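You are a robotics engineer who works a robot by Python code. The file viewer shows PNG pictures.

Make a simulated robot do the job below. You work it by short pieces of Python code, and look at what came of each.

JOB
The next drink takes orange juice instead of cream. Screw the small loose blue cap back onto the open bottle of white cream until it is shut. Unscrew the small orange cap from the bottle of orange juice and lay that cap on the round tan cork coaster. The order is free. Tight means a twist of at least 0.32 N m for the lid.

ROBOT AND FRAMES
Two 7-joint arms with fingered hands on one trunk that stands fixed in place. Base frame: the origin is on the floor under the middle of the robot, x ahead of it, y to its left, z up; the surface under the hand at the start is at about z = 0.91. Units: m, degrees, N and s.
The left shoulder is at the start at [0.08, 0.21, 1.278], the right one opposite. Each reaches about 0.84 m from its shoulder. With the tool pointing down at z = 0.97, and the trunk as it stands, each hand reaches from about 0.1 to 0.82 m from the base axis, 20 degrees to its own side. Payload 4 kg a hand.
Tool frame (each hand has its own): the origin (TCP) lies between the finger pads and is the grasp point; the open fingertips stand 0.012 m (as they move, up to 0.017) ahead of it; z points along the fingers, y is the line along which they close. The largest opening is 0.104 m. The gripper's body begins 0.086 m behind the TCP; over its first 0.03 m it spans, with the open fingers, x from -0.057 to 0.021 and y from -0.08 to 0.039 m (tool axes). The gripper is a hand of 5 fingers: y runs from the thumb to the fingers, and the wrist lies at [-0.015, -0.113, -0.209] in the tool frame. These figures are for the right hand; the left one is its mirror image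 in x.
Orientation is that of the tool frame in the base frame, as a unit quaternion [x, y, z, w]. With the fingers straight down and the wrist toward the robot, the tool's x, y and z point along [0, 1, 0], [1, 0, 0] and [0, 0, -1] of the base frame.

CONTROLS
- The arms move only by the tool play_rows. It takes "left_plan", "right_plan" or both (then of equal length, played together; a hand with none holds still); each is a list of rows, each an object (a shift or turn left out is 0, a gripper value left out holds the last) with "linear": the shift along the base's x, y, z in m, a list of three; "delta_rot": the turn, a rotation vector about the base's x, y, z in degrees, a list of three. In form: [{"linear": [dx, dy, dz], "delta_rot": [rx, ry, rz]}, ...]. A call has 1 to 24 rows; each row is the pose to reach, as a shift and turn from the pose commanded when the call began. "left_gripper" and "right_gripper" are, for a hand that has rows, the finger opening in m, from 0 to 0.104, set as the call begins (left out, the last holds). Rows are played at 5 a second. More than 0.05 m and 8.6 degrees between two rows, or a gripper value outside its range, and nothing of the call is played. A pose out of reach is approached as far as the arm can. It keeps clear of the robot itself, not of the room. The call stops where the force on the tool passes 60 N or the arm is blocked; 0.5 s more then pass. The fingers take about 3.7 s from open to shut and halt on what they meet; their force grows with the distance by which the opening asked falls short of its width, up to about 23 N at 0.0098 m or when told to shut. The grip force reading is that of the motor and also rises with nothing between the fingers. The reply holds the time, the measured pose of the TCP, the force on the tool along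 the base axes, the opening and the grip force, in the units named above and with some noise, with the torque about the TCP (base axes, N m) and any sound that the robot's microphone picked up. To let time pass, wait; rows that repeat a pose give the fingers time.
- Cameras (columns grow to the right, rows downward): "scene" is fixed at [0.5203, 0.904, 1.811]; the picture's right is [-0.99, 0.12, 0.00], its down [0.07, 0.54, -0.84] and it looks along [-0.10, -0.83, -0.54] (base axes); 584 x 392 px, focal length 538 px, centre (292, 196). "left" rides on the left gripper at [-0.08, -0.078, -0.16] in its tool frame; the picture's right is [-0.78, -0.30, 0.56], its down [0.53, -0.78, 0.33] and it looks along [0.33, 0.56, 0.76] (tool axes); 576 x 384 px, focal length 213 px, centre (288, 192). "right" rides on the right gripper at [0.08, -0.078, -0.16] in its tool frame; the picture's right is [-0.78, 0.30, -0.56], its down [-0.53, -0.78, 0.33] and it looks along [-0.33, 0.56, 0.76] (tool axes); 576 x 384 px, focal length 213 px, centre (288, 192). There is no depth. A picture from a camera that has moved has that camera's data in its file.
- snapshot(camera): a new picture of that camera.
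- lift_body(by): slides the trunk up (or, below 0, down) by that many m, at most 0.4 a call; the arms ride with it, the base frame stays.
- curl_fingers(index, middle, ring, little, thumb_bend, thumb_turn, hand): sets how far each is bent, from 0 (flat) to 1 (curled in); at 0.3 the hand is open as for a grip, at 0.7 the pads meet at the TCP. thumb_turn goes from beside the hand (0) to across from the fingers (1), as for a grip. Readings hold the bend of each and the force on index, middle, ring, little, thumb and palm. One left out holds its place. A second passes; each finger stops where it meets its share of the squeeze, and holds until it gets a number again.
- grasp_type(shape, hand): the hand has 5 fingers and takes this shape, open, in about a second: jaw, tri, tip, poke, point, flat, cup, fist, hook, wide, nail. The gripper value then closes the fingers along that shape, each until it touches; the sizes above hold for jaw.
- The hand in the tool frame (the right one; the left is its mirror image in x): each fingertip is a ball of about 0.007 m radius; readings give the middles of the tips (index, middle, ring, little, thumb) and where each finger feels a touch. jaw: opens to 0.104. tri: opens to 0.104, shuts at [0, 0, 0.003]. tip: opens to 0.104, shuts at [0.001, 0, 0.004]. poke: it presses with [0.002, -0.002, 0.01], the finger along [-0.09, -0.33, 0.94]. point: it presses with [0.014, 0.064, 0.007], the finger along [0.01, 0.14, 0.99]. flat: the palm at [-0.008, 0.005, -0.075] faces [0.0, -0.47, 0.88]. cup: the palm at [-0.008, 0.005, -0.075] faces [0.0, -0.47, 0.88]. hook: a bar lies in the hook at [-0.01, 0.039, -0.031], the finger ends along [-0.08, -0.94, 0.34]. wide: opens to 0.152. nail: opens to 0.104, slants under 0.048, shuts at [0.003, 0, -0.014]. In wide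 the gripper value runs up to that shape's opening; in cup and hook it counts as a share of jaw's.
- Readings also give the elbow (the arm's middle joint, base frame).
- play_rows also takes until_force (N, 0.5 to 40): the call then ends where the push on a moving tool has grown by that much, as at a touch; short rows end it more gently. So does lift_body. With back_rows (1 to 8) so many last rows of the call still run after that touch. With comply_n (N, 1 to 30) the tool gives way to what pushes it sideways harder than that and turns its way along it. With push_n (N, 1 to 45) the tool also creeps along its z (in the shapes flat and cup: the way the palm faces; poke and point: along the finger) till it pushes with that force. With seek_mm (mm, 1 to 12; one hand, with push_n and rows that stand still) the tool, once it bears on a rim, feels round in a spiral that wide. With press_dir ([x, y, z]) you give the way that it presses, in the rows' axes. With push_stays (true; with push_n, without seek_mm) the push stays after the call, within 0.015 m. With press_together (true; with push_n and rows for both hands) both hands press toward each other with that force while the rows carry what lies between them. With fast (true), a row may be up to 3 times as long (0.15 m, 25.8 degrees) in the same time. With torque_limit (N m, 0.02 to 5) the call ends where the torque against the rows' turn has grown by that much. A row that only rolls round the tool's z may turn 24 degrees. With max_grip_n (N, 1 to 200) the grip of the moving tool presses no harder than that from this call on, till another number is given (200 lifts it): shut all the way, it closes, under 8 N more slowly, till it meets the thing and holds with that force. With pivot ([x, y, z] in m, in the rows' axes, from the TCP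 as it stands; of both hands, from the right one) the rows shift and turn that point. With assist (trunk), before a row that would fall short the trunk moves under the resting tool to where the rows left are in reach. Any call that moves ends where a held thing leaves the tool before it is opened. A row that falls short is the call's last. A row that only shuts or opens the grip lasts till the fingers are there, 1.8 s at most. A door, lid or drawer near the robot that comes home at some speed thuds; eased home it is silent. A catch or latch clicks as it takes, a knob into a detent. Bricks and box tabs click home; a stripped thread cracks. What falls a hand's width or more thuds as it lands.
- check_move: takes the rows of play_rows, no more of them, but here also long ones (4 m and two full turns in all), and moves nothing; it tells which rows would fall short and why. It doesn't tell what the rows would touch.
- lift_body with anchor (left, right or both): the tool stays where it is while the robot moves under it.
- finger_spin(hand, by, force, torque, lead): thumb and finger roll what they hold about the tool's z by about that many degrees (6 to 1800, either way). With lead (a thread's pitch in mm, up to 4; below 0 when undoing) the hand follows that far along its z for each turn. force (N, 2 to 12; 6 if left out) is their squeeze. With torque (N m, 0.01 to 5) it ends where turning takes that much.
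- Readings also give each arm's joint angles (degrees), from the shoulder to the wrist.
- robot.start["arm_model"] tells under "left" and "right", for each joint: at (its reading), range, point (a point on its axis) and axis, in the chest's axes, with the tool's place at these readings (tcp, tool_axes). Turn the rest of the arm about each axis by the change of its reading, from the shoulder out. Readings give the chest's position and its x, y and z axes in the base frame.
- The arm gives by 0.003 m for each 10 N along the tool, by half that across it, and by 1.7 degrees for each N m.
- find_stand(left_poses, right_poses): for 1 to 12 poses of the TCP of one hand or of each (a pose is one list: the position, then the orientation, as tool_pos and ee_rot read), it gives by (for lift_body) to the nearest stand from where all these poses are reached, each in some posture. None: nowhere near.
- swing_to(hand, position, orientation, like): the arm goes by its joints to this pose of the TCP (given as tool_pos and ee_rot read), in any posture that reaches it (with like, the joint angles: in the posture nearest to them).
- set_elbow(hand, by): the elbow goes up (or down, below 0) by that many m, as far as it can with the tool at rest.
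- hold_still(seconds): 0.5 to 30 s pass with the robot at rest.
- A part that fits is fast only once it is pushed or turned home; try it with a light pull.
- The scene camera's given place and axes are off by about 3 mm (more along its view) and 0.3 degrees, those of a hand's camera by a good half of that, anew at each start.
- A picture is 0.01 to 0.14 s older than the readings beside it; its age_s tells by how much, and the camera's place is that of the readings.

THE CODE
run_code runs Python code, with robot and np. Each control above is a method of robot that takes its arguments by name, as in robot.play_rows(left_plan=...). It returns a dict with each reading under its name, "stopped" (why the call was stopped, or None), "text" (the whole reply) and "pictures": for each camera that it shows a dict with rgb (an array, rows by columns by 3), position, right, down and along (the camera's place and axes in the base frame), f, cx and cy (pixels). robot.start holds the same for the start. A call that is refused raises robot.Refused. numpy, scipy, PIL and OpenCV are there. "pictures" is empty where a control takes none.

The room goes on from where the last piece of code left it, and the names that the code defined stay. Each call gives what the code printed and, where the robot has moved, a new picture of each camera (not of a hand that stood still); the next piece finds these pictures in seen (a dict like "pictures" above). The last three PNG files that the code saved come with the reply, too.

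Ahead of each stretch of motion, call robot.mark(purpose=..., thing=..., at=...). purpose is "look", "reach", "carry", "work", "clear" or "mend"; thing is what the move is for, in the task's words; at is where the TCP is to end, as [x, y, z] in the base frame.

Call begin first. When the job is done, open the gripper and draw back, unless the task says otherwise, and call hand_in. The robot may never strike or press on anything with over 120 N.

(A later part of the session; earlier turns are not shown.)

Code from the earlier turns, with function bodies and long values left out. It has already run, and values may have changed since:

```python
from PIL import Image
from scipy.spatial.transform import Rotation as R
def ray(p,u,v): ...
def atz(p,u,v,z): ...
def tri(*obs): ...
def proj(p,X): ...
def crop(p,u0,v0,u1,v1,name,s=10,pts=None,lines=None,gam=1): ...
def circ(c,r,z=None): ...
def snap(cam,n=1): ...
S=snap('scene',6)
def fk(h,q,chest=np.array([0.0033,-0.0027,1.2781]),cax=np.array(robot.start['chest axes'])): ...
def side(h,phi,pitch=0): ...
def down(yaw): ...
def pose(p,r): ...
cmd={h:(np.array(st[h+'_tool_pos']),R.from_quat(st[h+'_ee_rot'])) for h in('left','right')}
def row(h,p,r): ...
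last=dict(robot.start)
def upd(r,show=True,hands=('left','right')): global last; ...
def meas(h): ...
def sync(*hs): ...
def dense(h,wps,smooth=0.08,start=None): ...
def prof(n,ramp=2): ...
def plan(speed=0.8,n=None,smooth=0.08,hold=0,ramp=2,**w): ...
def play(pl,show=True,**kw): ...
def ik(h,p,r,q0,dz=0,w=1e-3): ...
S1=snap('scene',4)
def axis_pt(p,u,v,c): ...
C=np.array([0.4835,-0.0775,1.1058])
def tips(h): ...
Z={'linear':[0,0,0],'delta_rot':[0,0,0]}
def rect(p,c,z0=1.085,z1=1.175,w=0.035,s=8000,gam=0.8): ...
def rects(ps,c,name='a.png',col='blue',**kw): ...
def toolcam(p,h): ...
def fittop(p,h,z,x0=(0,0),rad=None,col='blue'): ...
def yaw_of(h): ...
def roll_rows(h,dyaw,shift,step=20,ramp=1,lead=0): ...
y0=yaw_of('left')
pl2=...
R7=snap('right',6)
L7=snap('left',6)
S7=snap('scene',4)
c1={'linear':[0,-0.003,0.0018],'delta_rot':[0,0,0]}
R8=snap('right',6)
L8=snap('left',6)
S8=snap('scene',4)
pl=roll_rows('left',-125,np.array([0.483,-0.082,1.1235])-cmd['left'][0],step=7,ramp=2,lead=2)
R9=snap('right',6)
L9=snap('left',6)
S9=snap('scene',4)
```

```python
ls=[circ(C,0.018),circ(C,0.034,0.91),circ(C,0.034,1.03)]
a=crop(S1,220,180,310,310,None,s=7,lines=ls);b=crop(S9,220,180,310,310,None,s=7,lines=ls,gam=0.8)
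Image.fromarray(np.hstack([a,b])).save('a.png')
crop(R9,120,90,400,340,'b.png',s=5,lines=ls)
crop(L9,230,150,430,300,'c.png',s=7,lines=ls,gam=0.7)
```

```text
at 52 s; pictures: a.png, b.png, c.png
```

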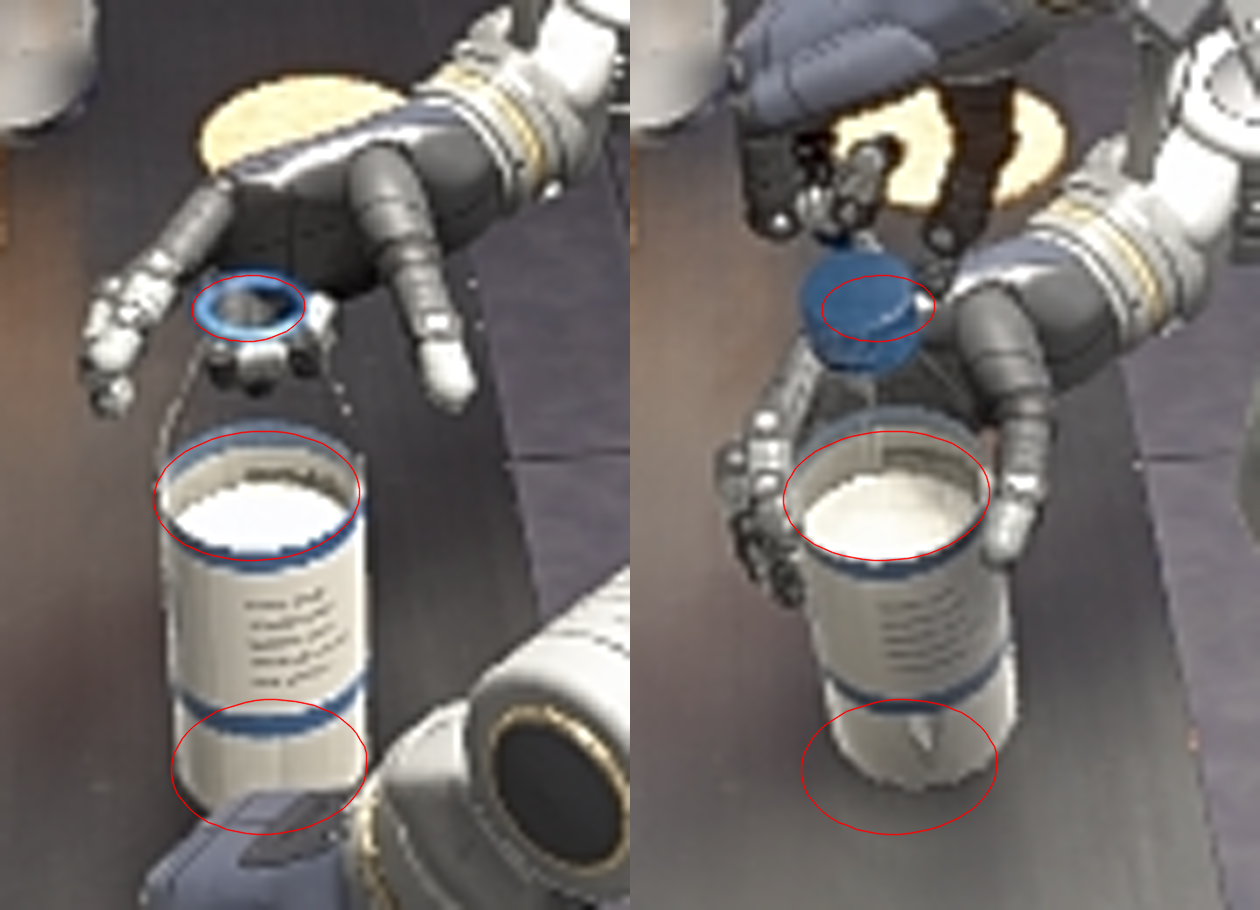

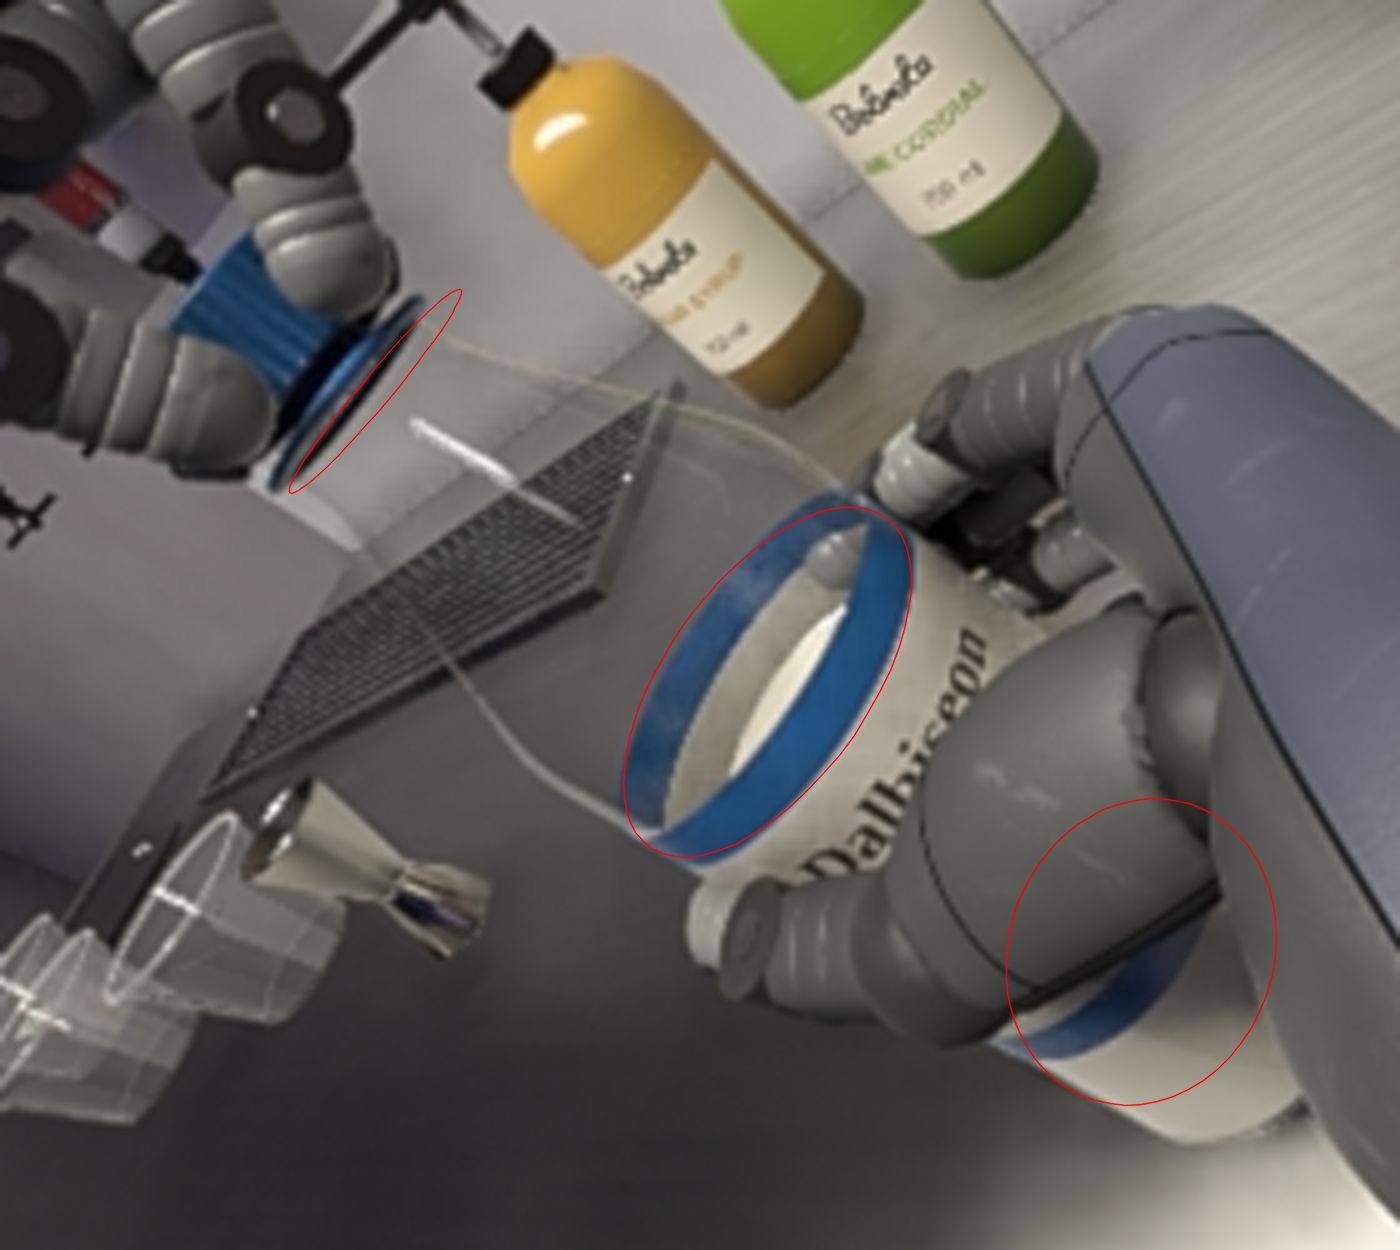

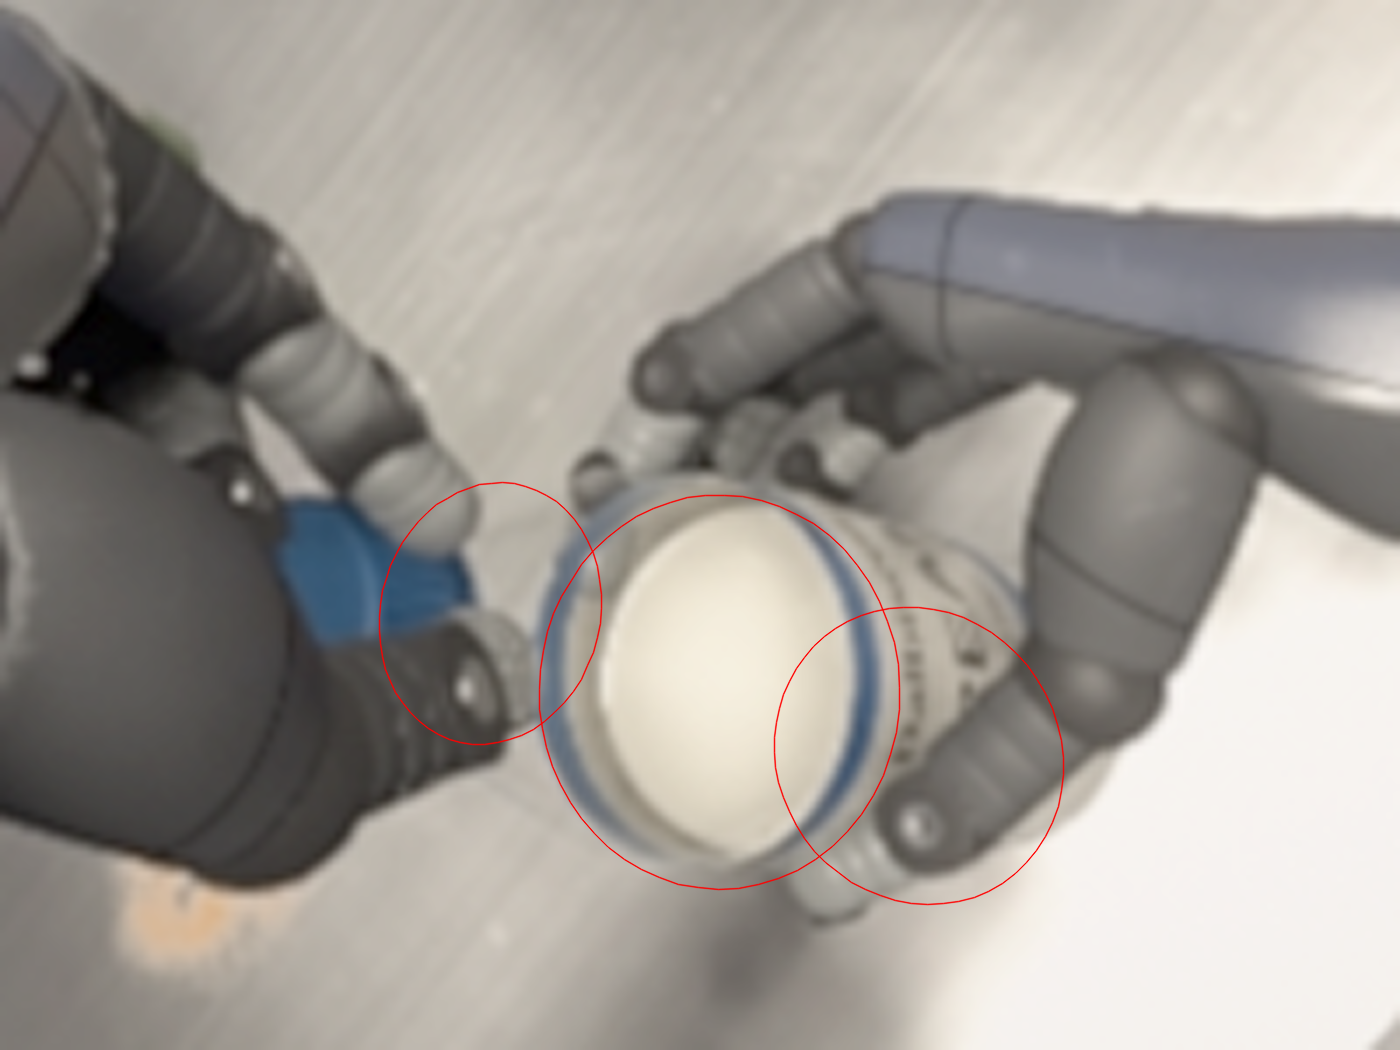

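```python
ring=tri((R9,190,168.6),(S9,253.1,226.9)); lab=tri((R9,272.4,223),(S9,257.4,249.6),(L9,330,245.4)); print(ring,lab)
def bottle(c,tv,zc=1.031):
    r=R.from_rotvec(np.radians([tv[0],tv[1],0]))
    return [np.array(c)+r.apply(circ([0,0,z-zc],rad)) for z,rad in[(0.912,0.0335),(0.951,0.034),(1.031,0.034),(1.1055,0.0185),(1.127,0.018)]]
ax=ring[0]-lab[0]; print(np.linalg.norm(ax)); ax/=np.linalg.norm(ax); tv=np.degrees(np.cross([0,0,1],ax)); print(tv)
ls=bottle([0.4845,-0.0745,1.0345],[-10,3.6]); ls0=bottle([C[0],C[1],1.031],[0,0])
print(ls[0][:,2].min(), ls[0][ls[0][:,2].argmin()])
a=crop(S,220,180,310,310,None,s=7,lines=ls0);b=crop(S9,220,180,310,310,None,s=7,lines=ls,gam=0.8)
Image.fromarray(np.hstack([a,b])).save('a.png')
crop(R9,120,90,400,340,'b.png',s=5,lines=ls)
crop(L9,230,150,430,300,'c.png',s=7,lines=ls,gam=0.7)
```

```text
(array([ 0.4895, -0.0657,  1.1068]), [0.0001, 0.0001]) (array([ 0.4833, -0.0793,  1.0316]), [0.0009, 0.0015, 0.0021])
0.07667098538560718
[-10.16320056   4.63322378   0.        ]
0.9113714694120196 [ 0.4865426  -0.06361686  0.91137147]
at 52 s; pictures: a.png, b.png, c.png
```

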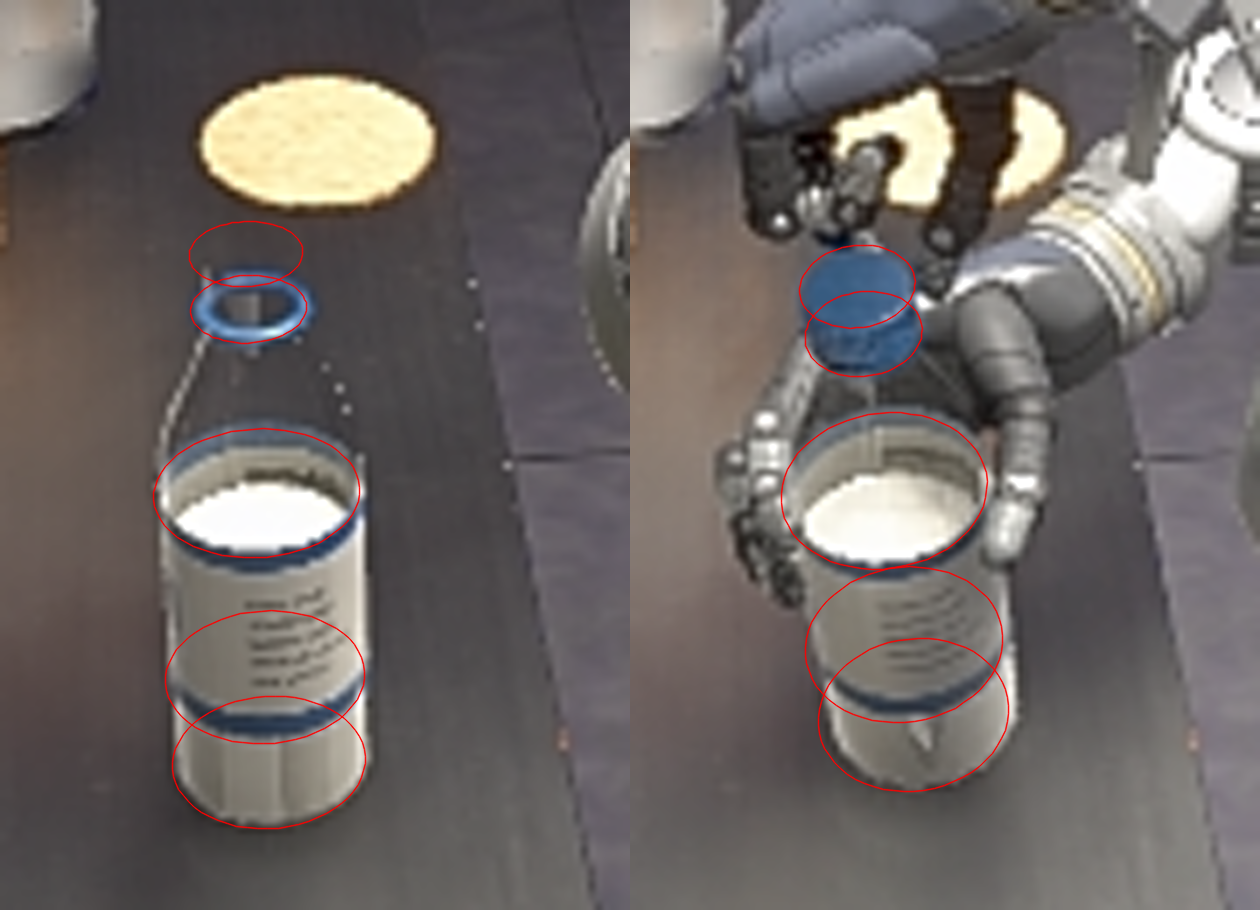

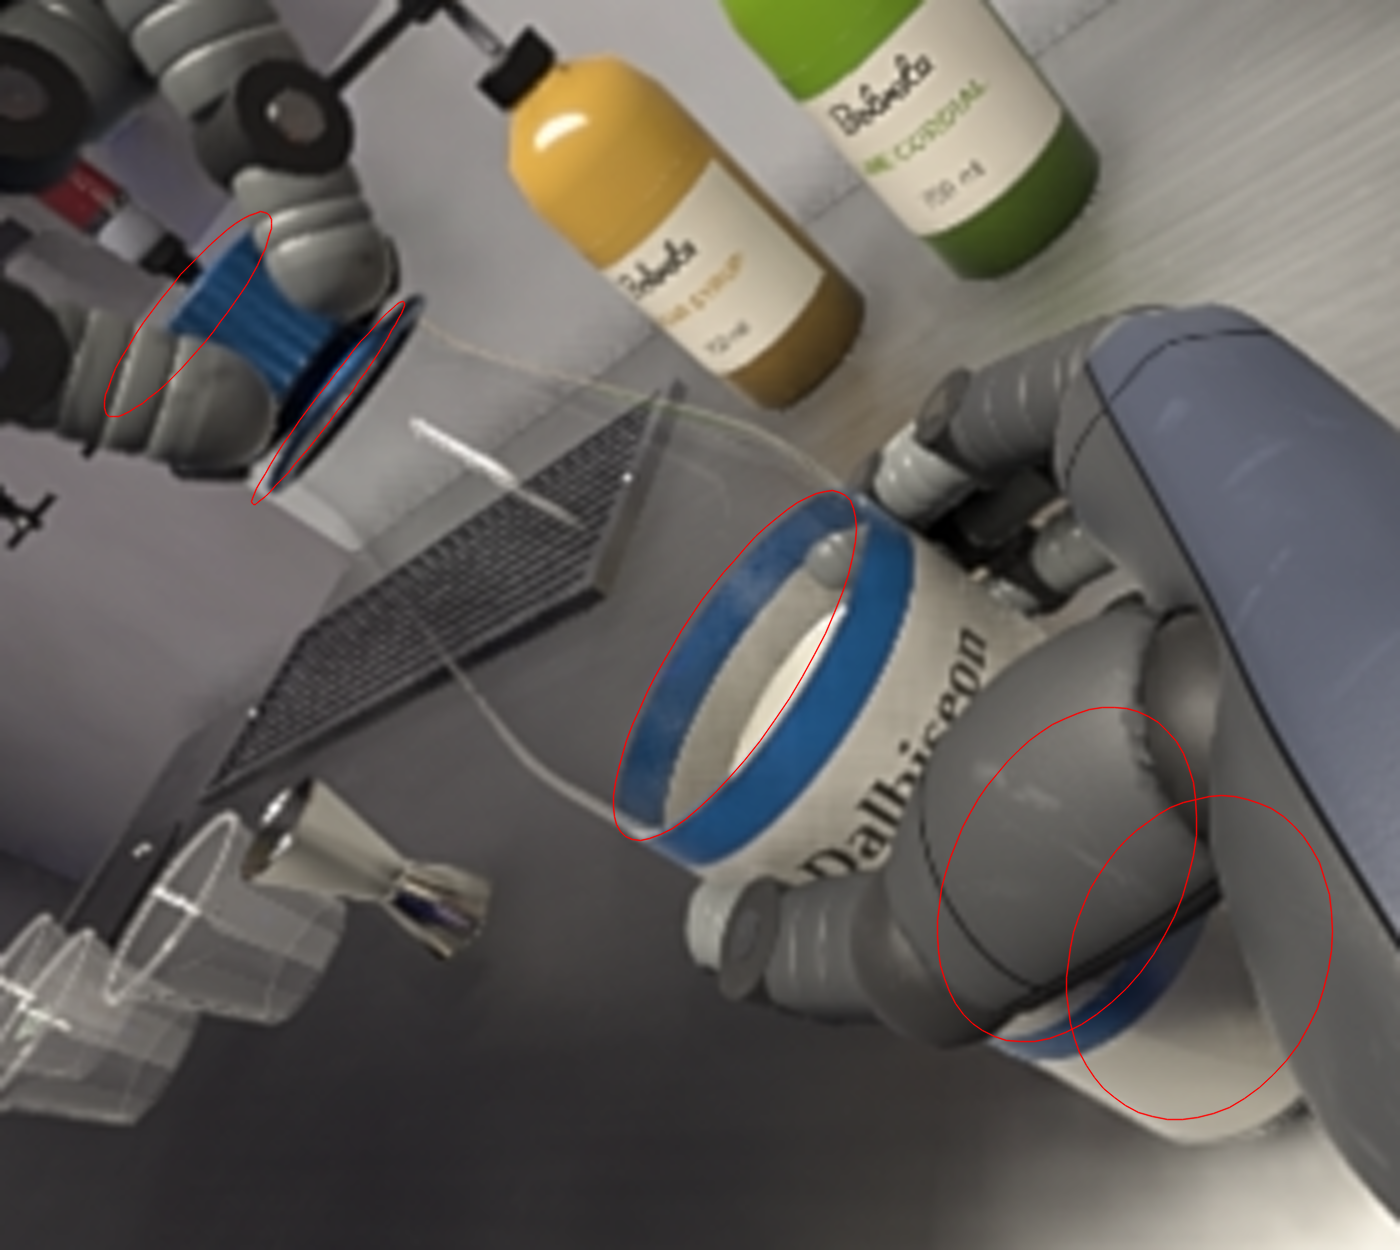

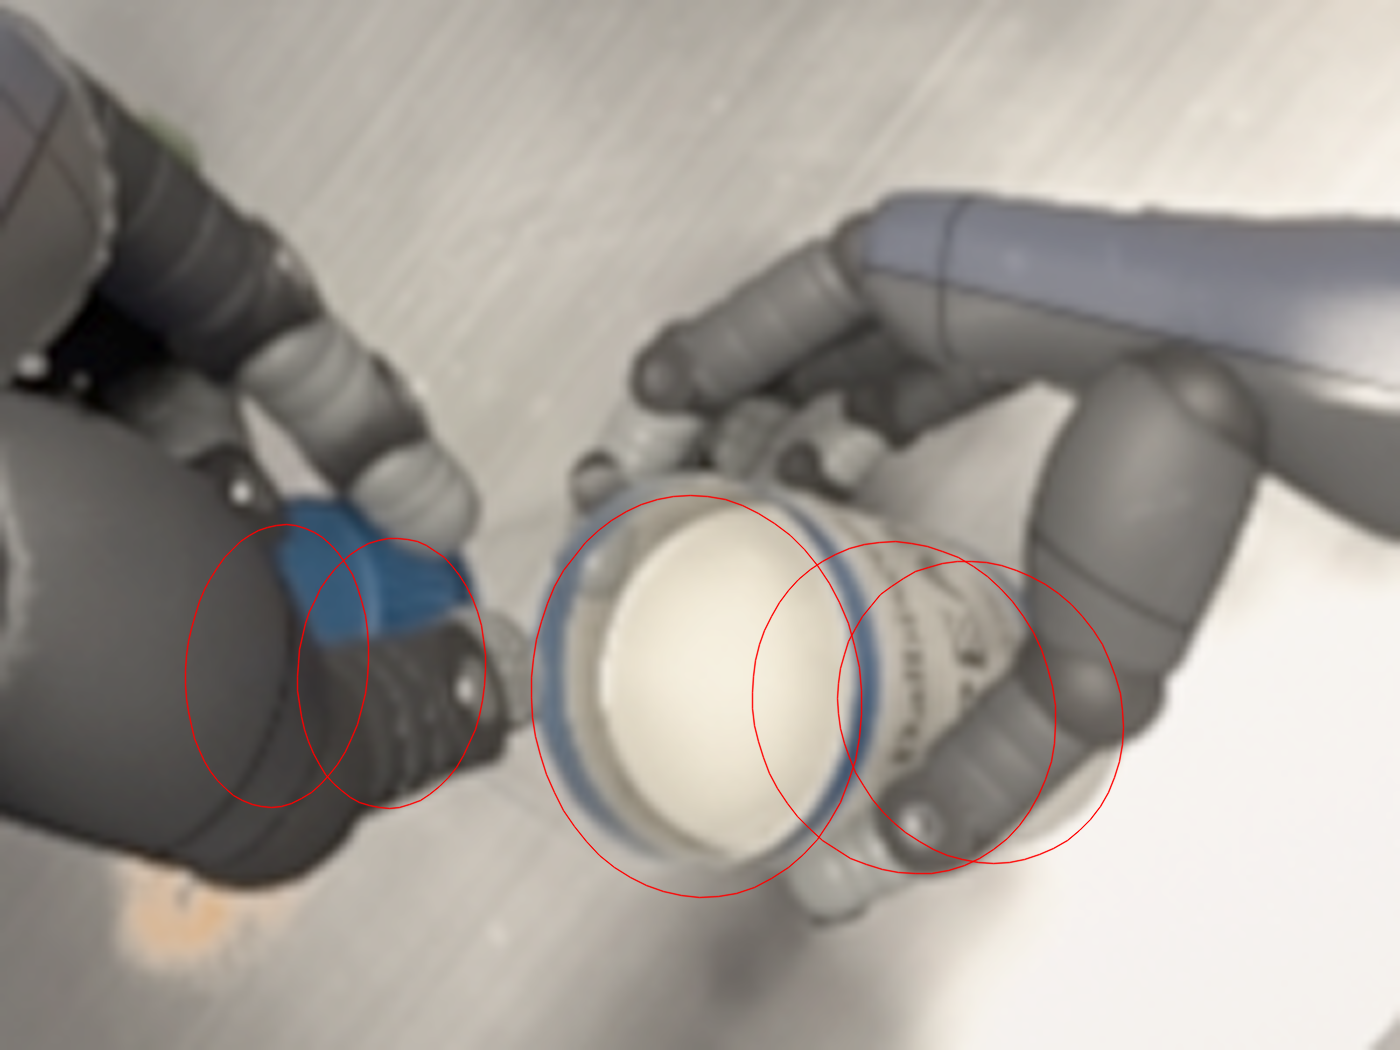

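```python
sync('left','right')
robot.mark(purpose='mend',thing='bottle of white cream: stand it upright again',at=[0.4854,-0.0763,1.012])
pl_,rl_=cmd['left']; pr_,rr_=cmd['right']
tvv=np.array([10.3,-4.3,0])
A=plan(n=10,left=[(pl_+[-0.002,-0.004,0.034],down(-20)),([0.481,-0.080,1.160],down(20))],smooth=0.04)['left_plan']
Bq=plan(n=8,ramp=1,right=[(pr_+[0,0,0.002],R.from_rotvec(np.radians(tvv*0.2))*rr_),(pr_+[0,0,0.001],R.from_rotvec(np.radians(tvv*0.85))*rr_),(pr_+[0,0,-0.002],R.from_rotvec(np.radians(tvv))*rr_)],smooth=0.03)['right_plan']
pl={'left_plan':A+[A[-1]],'right_plan':[Z]*3+Bq}
print(robot.check_move(**pl)['text'])
r=play(pl,left_gripper=0.06)
upd(robot.grasp_type(shape='tri',hand='left'))
R10=snap('right',6);L10=snap('left',6);S10=snap('scene',4)
a=crop(S,220,180,310,310,None,s=7,lines=ls0);b=crop(S10,220,180,310,310,None,s=7,lines=ls0,gam=0.8)
Image.fromarray(np.hstack([a,b])).save('a.png')
crop(R10,120,90,400,340,'b.png',s=5,lines=ls0)
crop(L10,230,150,430,300,'c.png',s=7,lines=ls0,gam=0.7)
```

```text
every row is in reach
left fingertips at the last pose, as now bent (base frame): [[0.488, -0.079, 1.155], [0.474, -0.074, 1.207], [0.466, -0.06, 1.216], [0.46, -0.05, 1.222], [0.466, -0.086, 1.157]]
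right fingertips at the last pose, as now bent (base frame): [[0.516, -0.078, 1.019], [0.517, -0.078, 1.002], [0.518, -0.082, 0.986], [0.514, -0.093, 0.97], [0.448, -0.065, 1.012]]
t 54.3 stopped None
  left {'tool_pos': [0.481, -0.08, 1.1599], 'ee_rot': [0.573, 0.819, 0.0, 0.0], 'ft_force': [-1.1, -0.7, -0.3], 'torque': [-0.01, -0.02, 0.02], 'gripper_width': 0.0578, 'grip_force': 0.0, 'shape': 'tip', 'bend': [0.46, 0.93, 0.95, 0.96, 0.5, 1.0], 'finger forces': [0.0, 0.1, 0.0, 0.1, 0.1, 0.0], 'fingertips': [[0.0002, 0.0364, 0.0037], [0.0095, -0.0039, -0.0463], [0.0251, -0.0067, -0.0551], [0.0364, -0.0091, -0.0618], [0.0001, -0.0376, 0.0024]], 'joint angles': [-6.9, 106.8, -91.2, 79.7, 70.6, -101.5, 102.3], 'elbow': [0.369, 0.1945, 1.3669]}
  right {'tool_pos': [0.4842, -0.0776, 1.0147], 'ee_rot': [0.536, 0.458, 0.555, -0.441], 'ft_force': [1.2, -0.1, 4.6], 'torque': [-0.09, 0.06, 0.02], 'gripper_width': 0.0511, 'grip_force': 19.9, 'shape': 'jaw', 'bend': [0.52, 0.51, 0.51, 0.53, 0.52, 1.0], 'finger forces': [11.8, 4.5, 2.3, 2.7, 19.4, 0.1], 'fingertips': [[0.0067, 0.0308, 0.0041], [-0.0112, 0.031, 0.0041], [-0.027, 0.033, 0.0002], [-0.0417, 0.0311, -0.0118], [0.0005, -0.0392, 0.0034]], 'touch': [[0.0054, 0.0274, 0.002], [-0.0096, 0.027, 0.0024], [-0.0271, 0.0277, -0.0009], [-0.0415, 0.0274, -0.0105], [0.0005, -0.0355, 0.0002]], 'joint angles': [77.9, -9.0, -58.1, 93.1, 84.9, -62.1, -4.2], 'elbow': [0.0517, -0.1574, 0.9862]}
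   {"left joints allow a turn about the tool's z of": [170.0, -40.0], "right joints allow a turn about the tool's z of": [190.0, -140.0], 'trunk travel left (down, up)': [-0.653, 0.187], 'chest position': [0.0032, -0.0009, 1.2781]}
  err left [ 0.      0.     -0.0001] [-0.   -0.    0.04]
  err right [-0.0012 -0.0013  0.0026] [-0.04 -0.06 -0.3 ]
t 55.2 stopped None
  left {'tool_pos': [0.4814, -0.0796, 1.1603], 'ee_rot': [0.574, 0.819, 0.001, -0.001], 'ft_force': [-0.7, 0.1, -0.4], 'torque': [0.03, -0.03, -0.07], 'gripper_width': 0.0999, 'grip_force': 0.1, 'shape': 'tri', 'bend': [0.31, 0.36, 0.95, 0.96, 0.3, 0.97], 'finger forces': [0.0, 0.0, 0.0, 0.0, 0.0, 0.0], 'fingertips': [[-0.0094, 0.0556, 0.0035], [0.0089, 0.0504, 0.0048], [0.0251, -0.0067, -0.0551], [0.0364, -0.0091, -0.0618], [0.0002, -0.0593, 0.0024]], 'joint angles': [-6.8, 106.9, -91.1, 79.6, 70.6, -101.5, 102.2], 'elbow': [0.3664, 0.1961, 1.368]}
  right {'tool_pos': [0.4842, -0.0776, 1.0147], 'ee_rot': [0.536, 0.459, 0.554, -0.441], 'ft_force': [1.5, -1.8, 3.5], 'torque': [-0.14, 0.03, 0.04], 'gripper_width': 0.0511, 'grip_force': 20.1, 'shape': 'jaw', 'bend': [0.52, 0.51, 0.51, 0.53, 0.52, 1.0], 'finger forces': [11.9, 4.5, 2.2, 2.8, 19.2, 0.1], 'fingertips': [[0.0067, 0.0308, 0.0041], [-0.0112, 0.031, 0.0041], [-0.027, 0.033, 0.0002], [-0.0417, 0.0311, -0.0118], [0.0005, -0.0392, 0.0034]], 'touch': [[0.006, 0.0269, 0.0015], [-0.0104, 0.0269, 0.0021], [-0.0265, 0.0288, -0.0021], [-0.042, 0.0274, -0.0112], [-0.0004, -0.0347, -0.0002]], 'joint angles': [77.9, -9.0, -58.1, 93.1, 84.9, -62.1, -4.2], 'elbow': [0.0517, -0.1574, 0.9862]}
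   {'trunk travel left (down, up)': [-0.653, 0.187], 'chest position': [0.0032, -0.0009, 1.2781]}
at 55 s; pictures: scene, right, left, a.png, b.png, c.png
```

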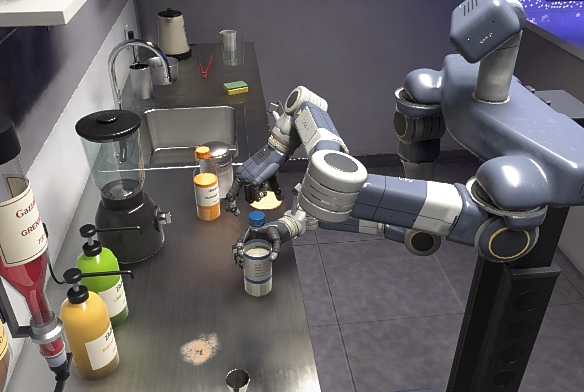

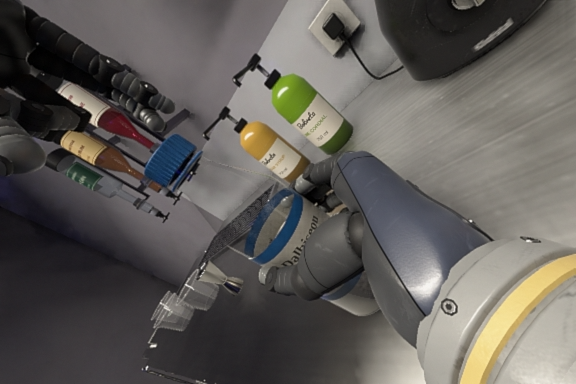

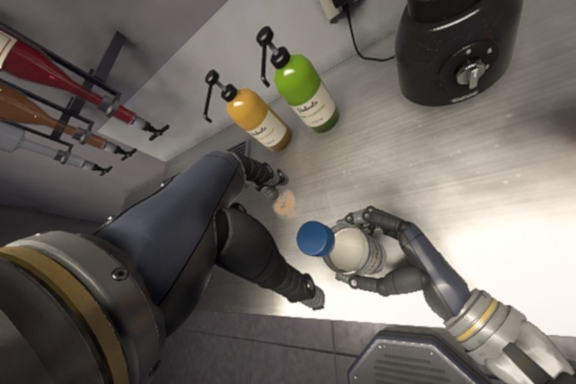

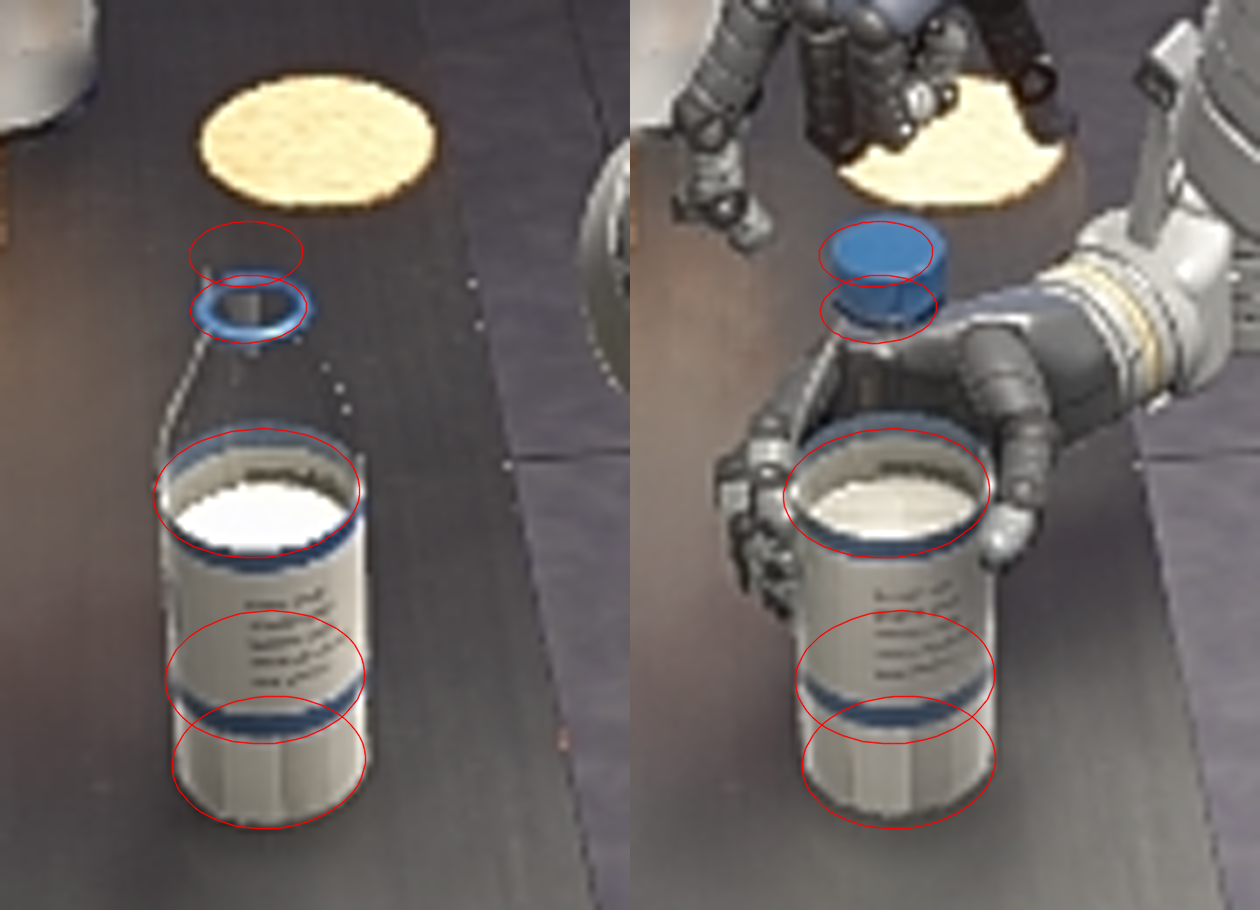

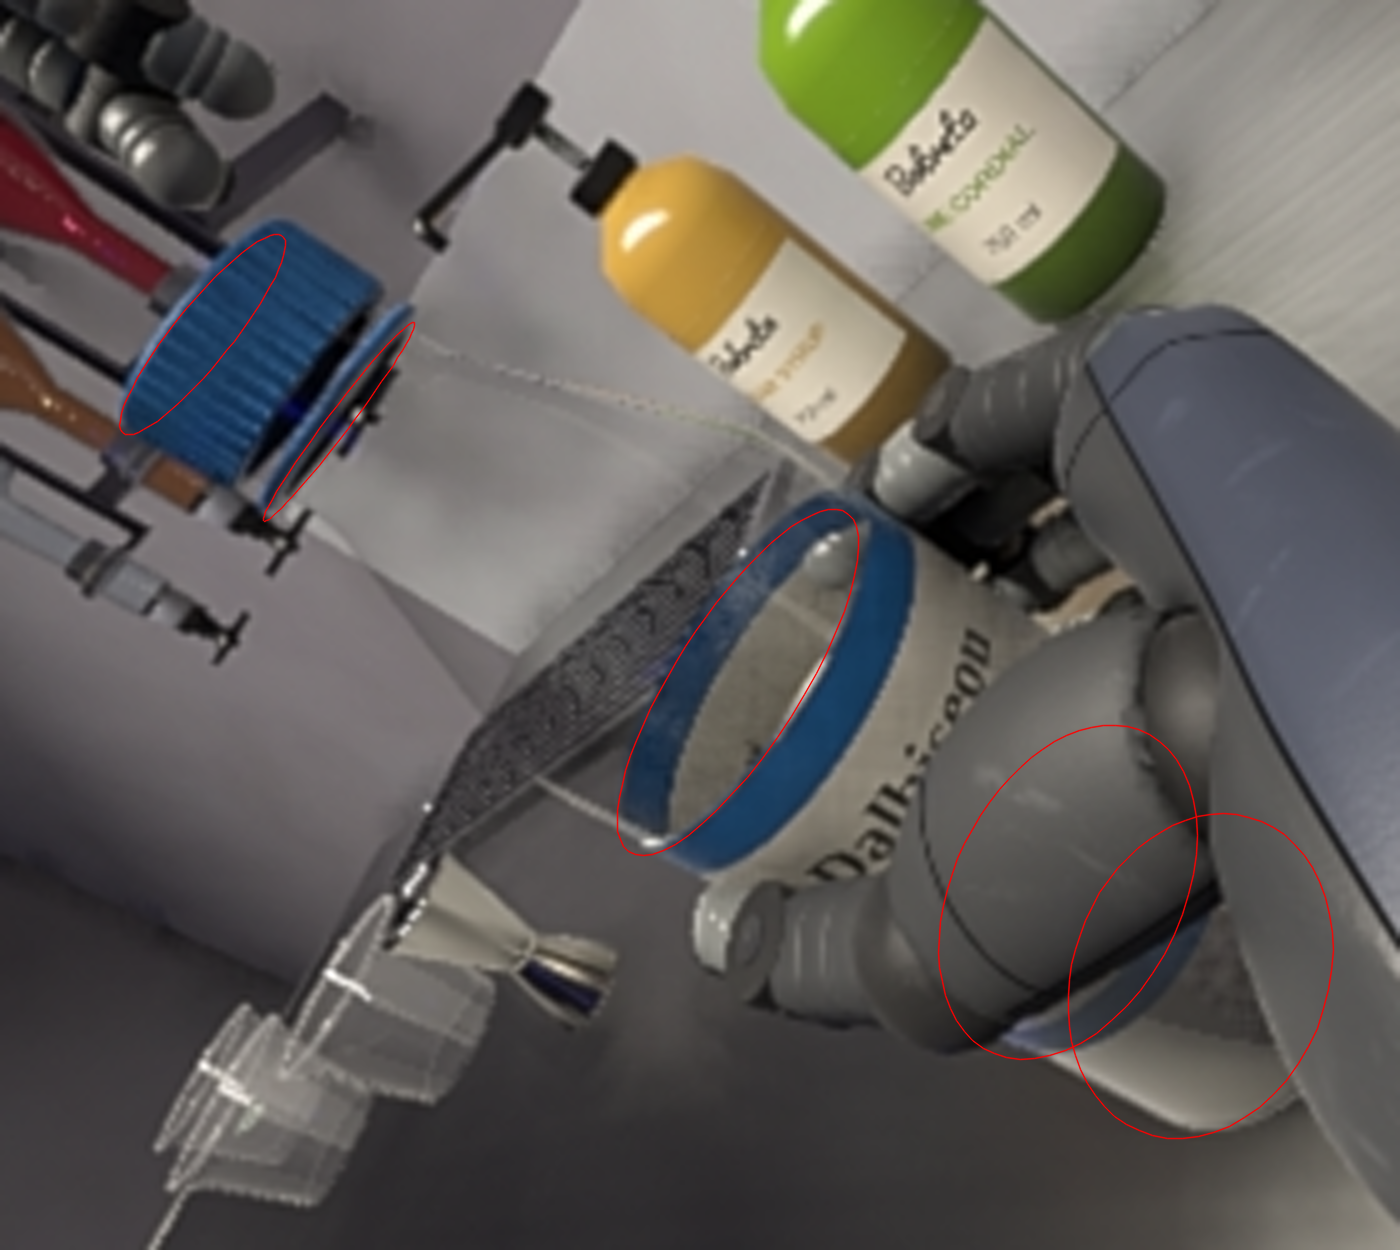

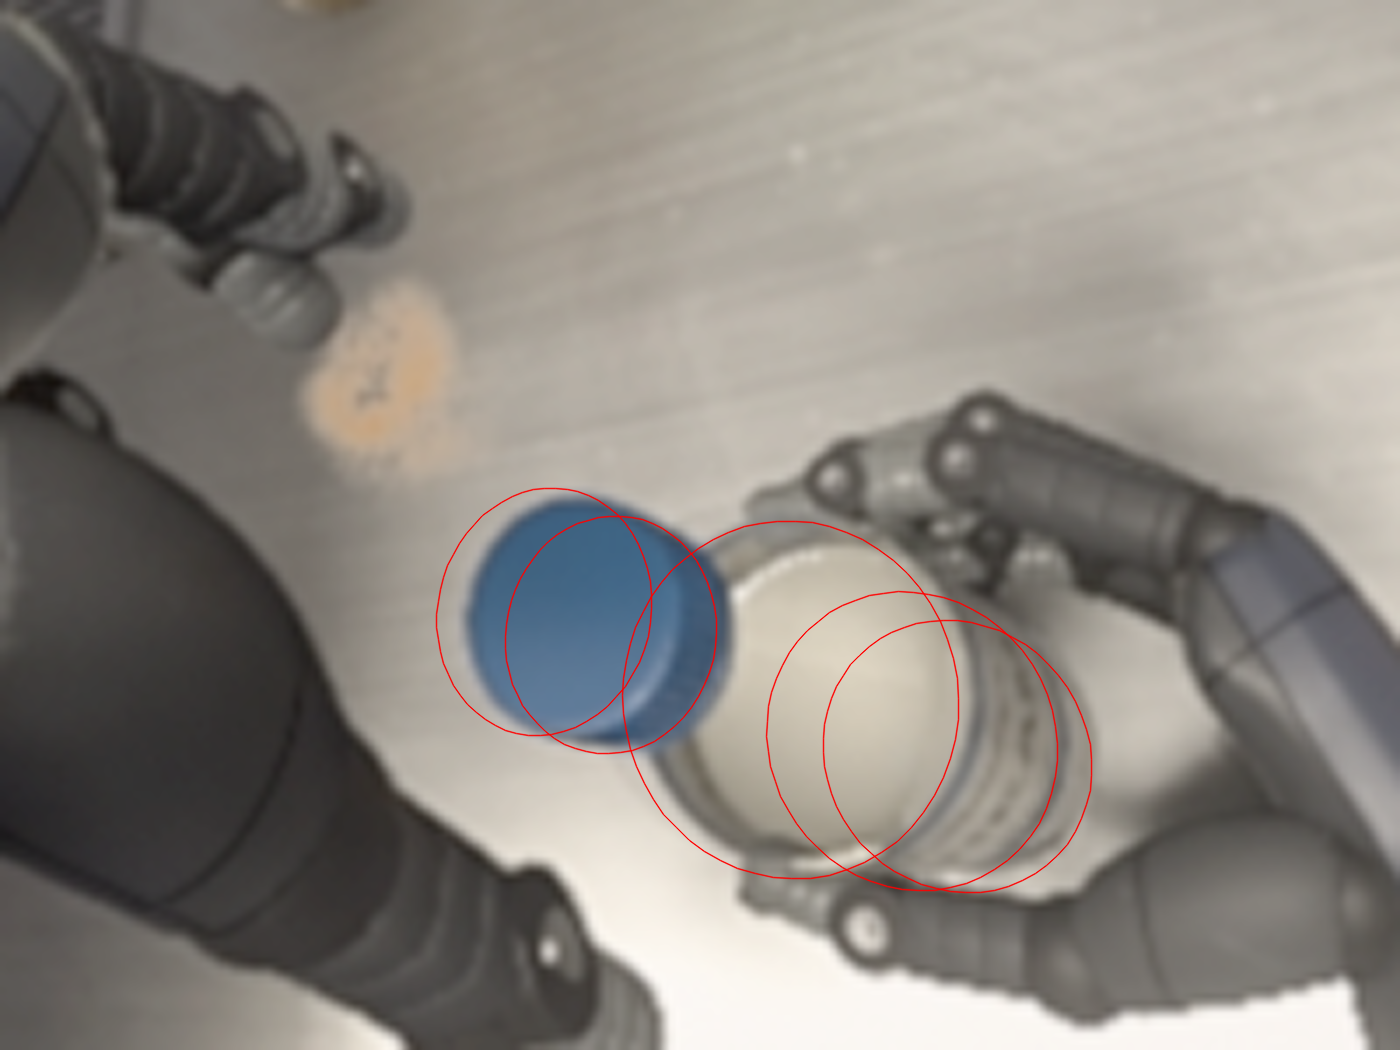

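```python
sync('left','right')
robot.mark(purpose='mend',thing='blue cap: grip it anew with three fingers',at=[0.4825,-0.080,1.1255])
pr_,rr_=cmd['right']
pl=plan(n=7,left=[([0.4825,-0.0805,1.1255],down(25))],right=[(pr_+[0.0018,0.0014,0],R.from_rotvec(np.radians([-0.8,1.0,0]))*rr_)])
r=play(pl,left_gripper=0.052)
def look3(c,h='left',col='blue',z=-0.003):
    global Rn,Ln,Sn
    Rn=snap('right',6);Ln=snap('left',6);Sn=snap('scene',4)
    rects([Rn,Ln,Sn],c,col=col); pp=Ln if h=='left' else Rn
    f=fittop(pp,h,z,(0,2),col=col); print('cap in tool',f,'yaw',yaw_of(h))
    t=toolcam(pp,h); a=crop(t,220,150,360,310,None,s=6,lines=[circ([f[0][0]/1000,f[0][1]/1000,z],f[0][2]/1000)],pts=last[h+'_fingertips'],gam=0.7)
    Image.fromarray(a).save('b.png')
look3(C)
```

```text
t 57.1 stopped None
  left {'tool_pos': [0.4822, -0.0826, 1.1251], 'ee_rot': [0.539, 0.842, -0.001, 0.0], 'ft_force': [-0.2, -0.6, 0.9], 'torque': [-0.01, 0.0, 0.0], 'gripper_width': 0.0516, 'grip_force': 0.0, 'shape': 'tri', 'bend': [0.5, 0.5, 0.95, 0.96, 0.5, 1.0], 'finger forces': [0.0, 0.1, 0.0, 0.0, 0.0, 0.0], 'fingertips': [[-0.007, 0.033, 0.0043], [0.009, 0.0331, 0.0043], [0.0251, -0.0067, -0.0551], [0.0361, -0.0072, -0.062], [0.0002, -0.0349, 0.0031]], 'joint angles': [-8.7, 103.5, -94.5, 78.7, 69.1, -101.2, 108.5], 'elbow': [0.3703, 0.187, 1.3499]}
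  right {'tool_pos': [0.4871, -0.0758, 1.0131], 'ee_rot': [0.544, 0.461, 0.546, -0.44], 'ft_force': [-0.1, -1.6, 3.1], 'torque': [-0.09, -0.09, 0.0], 'gripper_width': 0.051, 'grip_force': 20.1, 'shape': 'jaw', 'bend': [0.52, 0.51, 0.51, 0.54, 0.52, 0.99], 'finger forces': [10.2, 4.2, 2.8, 2.7, 20.0, 0.0], 'fingertips': [[0.0067, 0.0308, 0.0041], [-0.0112, 0.031, 0.0041], [-0.0272, 0.0319, 0.0], [-0.0417, 0.0311, -0.0118], [0.0008, -0.0388, 0.0031]], 'touch': [[0.0055, 0.027, 0.0023], [-0.01, 0.027, 0.0019], [-0.0275, 0.0273, -0.0021], [-0.0415, 0.0259, -0.0114], [0.001, -0.0348, -0.0007]], 'joint angles': [77.4, -8.5, -58.7, 94.0, 83.0, -61.0, -2.2], 'elbow': [0.0514, -0.1613, 0.9787]}
   {"left joints allow a turn about the tool's z of": [190.0, -60.0], "right joints allow a turn about the tool's z of": [190.0, -150.0], 'trunk travel left (down, up)': [-0.653, 0.187], 'chest position': [0.0034, -0.0017, 1.2762]}
  err left [-0.0003 -0.0021 -0.0004] [-0.1   0.06 -0.25]
  err right [ 0.0011  0.0004 -0.0016] [-0.21 -0.15  0.05]
e [ 0.801 -0.599  0.   ]
[(1.123, 5.6, 30.3), (1.121, 4.8, 32.6), (1.119, 3.0, 36.3), (1.117, 2.8, 36.9), (1.115, 2.9, 37.0), (1.113, 2.1, 35.8)]
e [ 0.946 -0.323  0.   ]
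[(1.131, 3.4, 30.5), (1.129, 3.4, 31.8), (1.127, 3.4, 32.8), (1.125, 3.5, 33.0), (1.123, 3.5, 33.5), (1.121, 3.5, 33.8), (1.119, 3.6, 33.6), (1.117, 3.5, 33.8), (1.115, 3.5, 33.5), (1.113, 3.5, 33.5), (1.111, 3.4, 33.4), (1.109, 3.4, 33.4), (1.107, 3.4, 33.1), (1.105, 3.3, 33.1), (1.103, 3.4, 33.3), (1.101, 3.3, 32.9), (1.099, 3.4, 32.8), (1.097, 3.4, 32.5), (1.095, 3.4, 32.0), (1.093, 3.5, 31.5), (1.091, 3.4, 30.4)]
e [-0.999  0.037  0.   ]
[(1.127, -0.9, 34.8), (1.125, -0.6, 35.3), (1.123, -0.4, 35.1), (1.121, -0.2, 34.8), (1.119, 0.2, 34.4), (1.117, 0.9, 33.6), (1.115, 1.4, 33.0), (1.113, 1.3, 32.6), (1.111, 1.4, 32.4), (1.105, 1.2, 33.9), (1.103, 1.6, 31.3)]
cap in tool (array([ 1.12,  3.66, 17.16]), np.float64(-14.3)) yaw 25.000000000000032
at 57 s; pictures: scene, left, a.png, b.png
```

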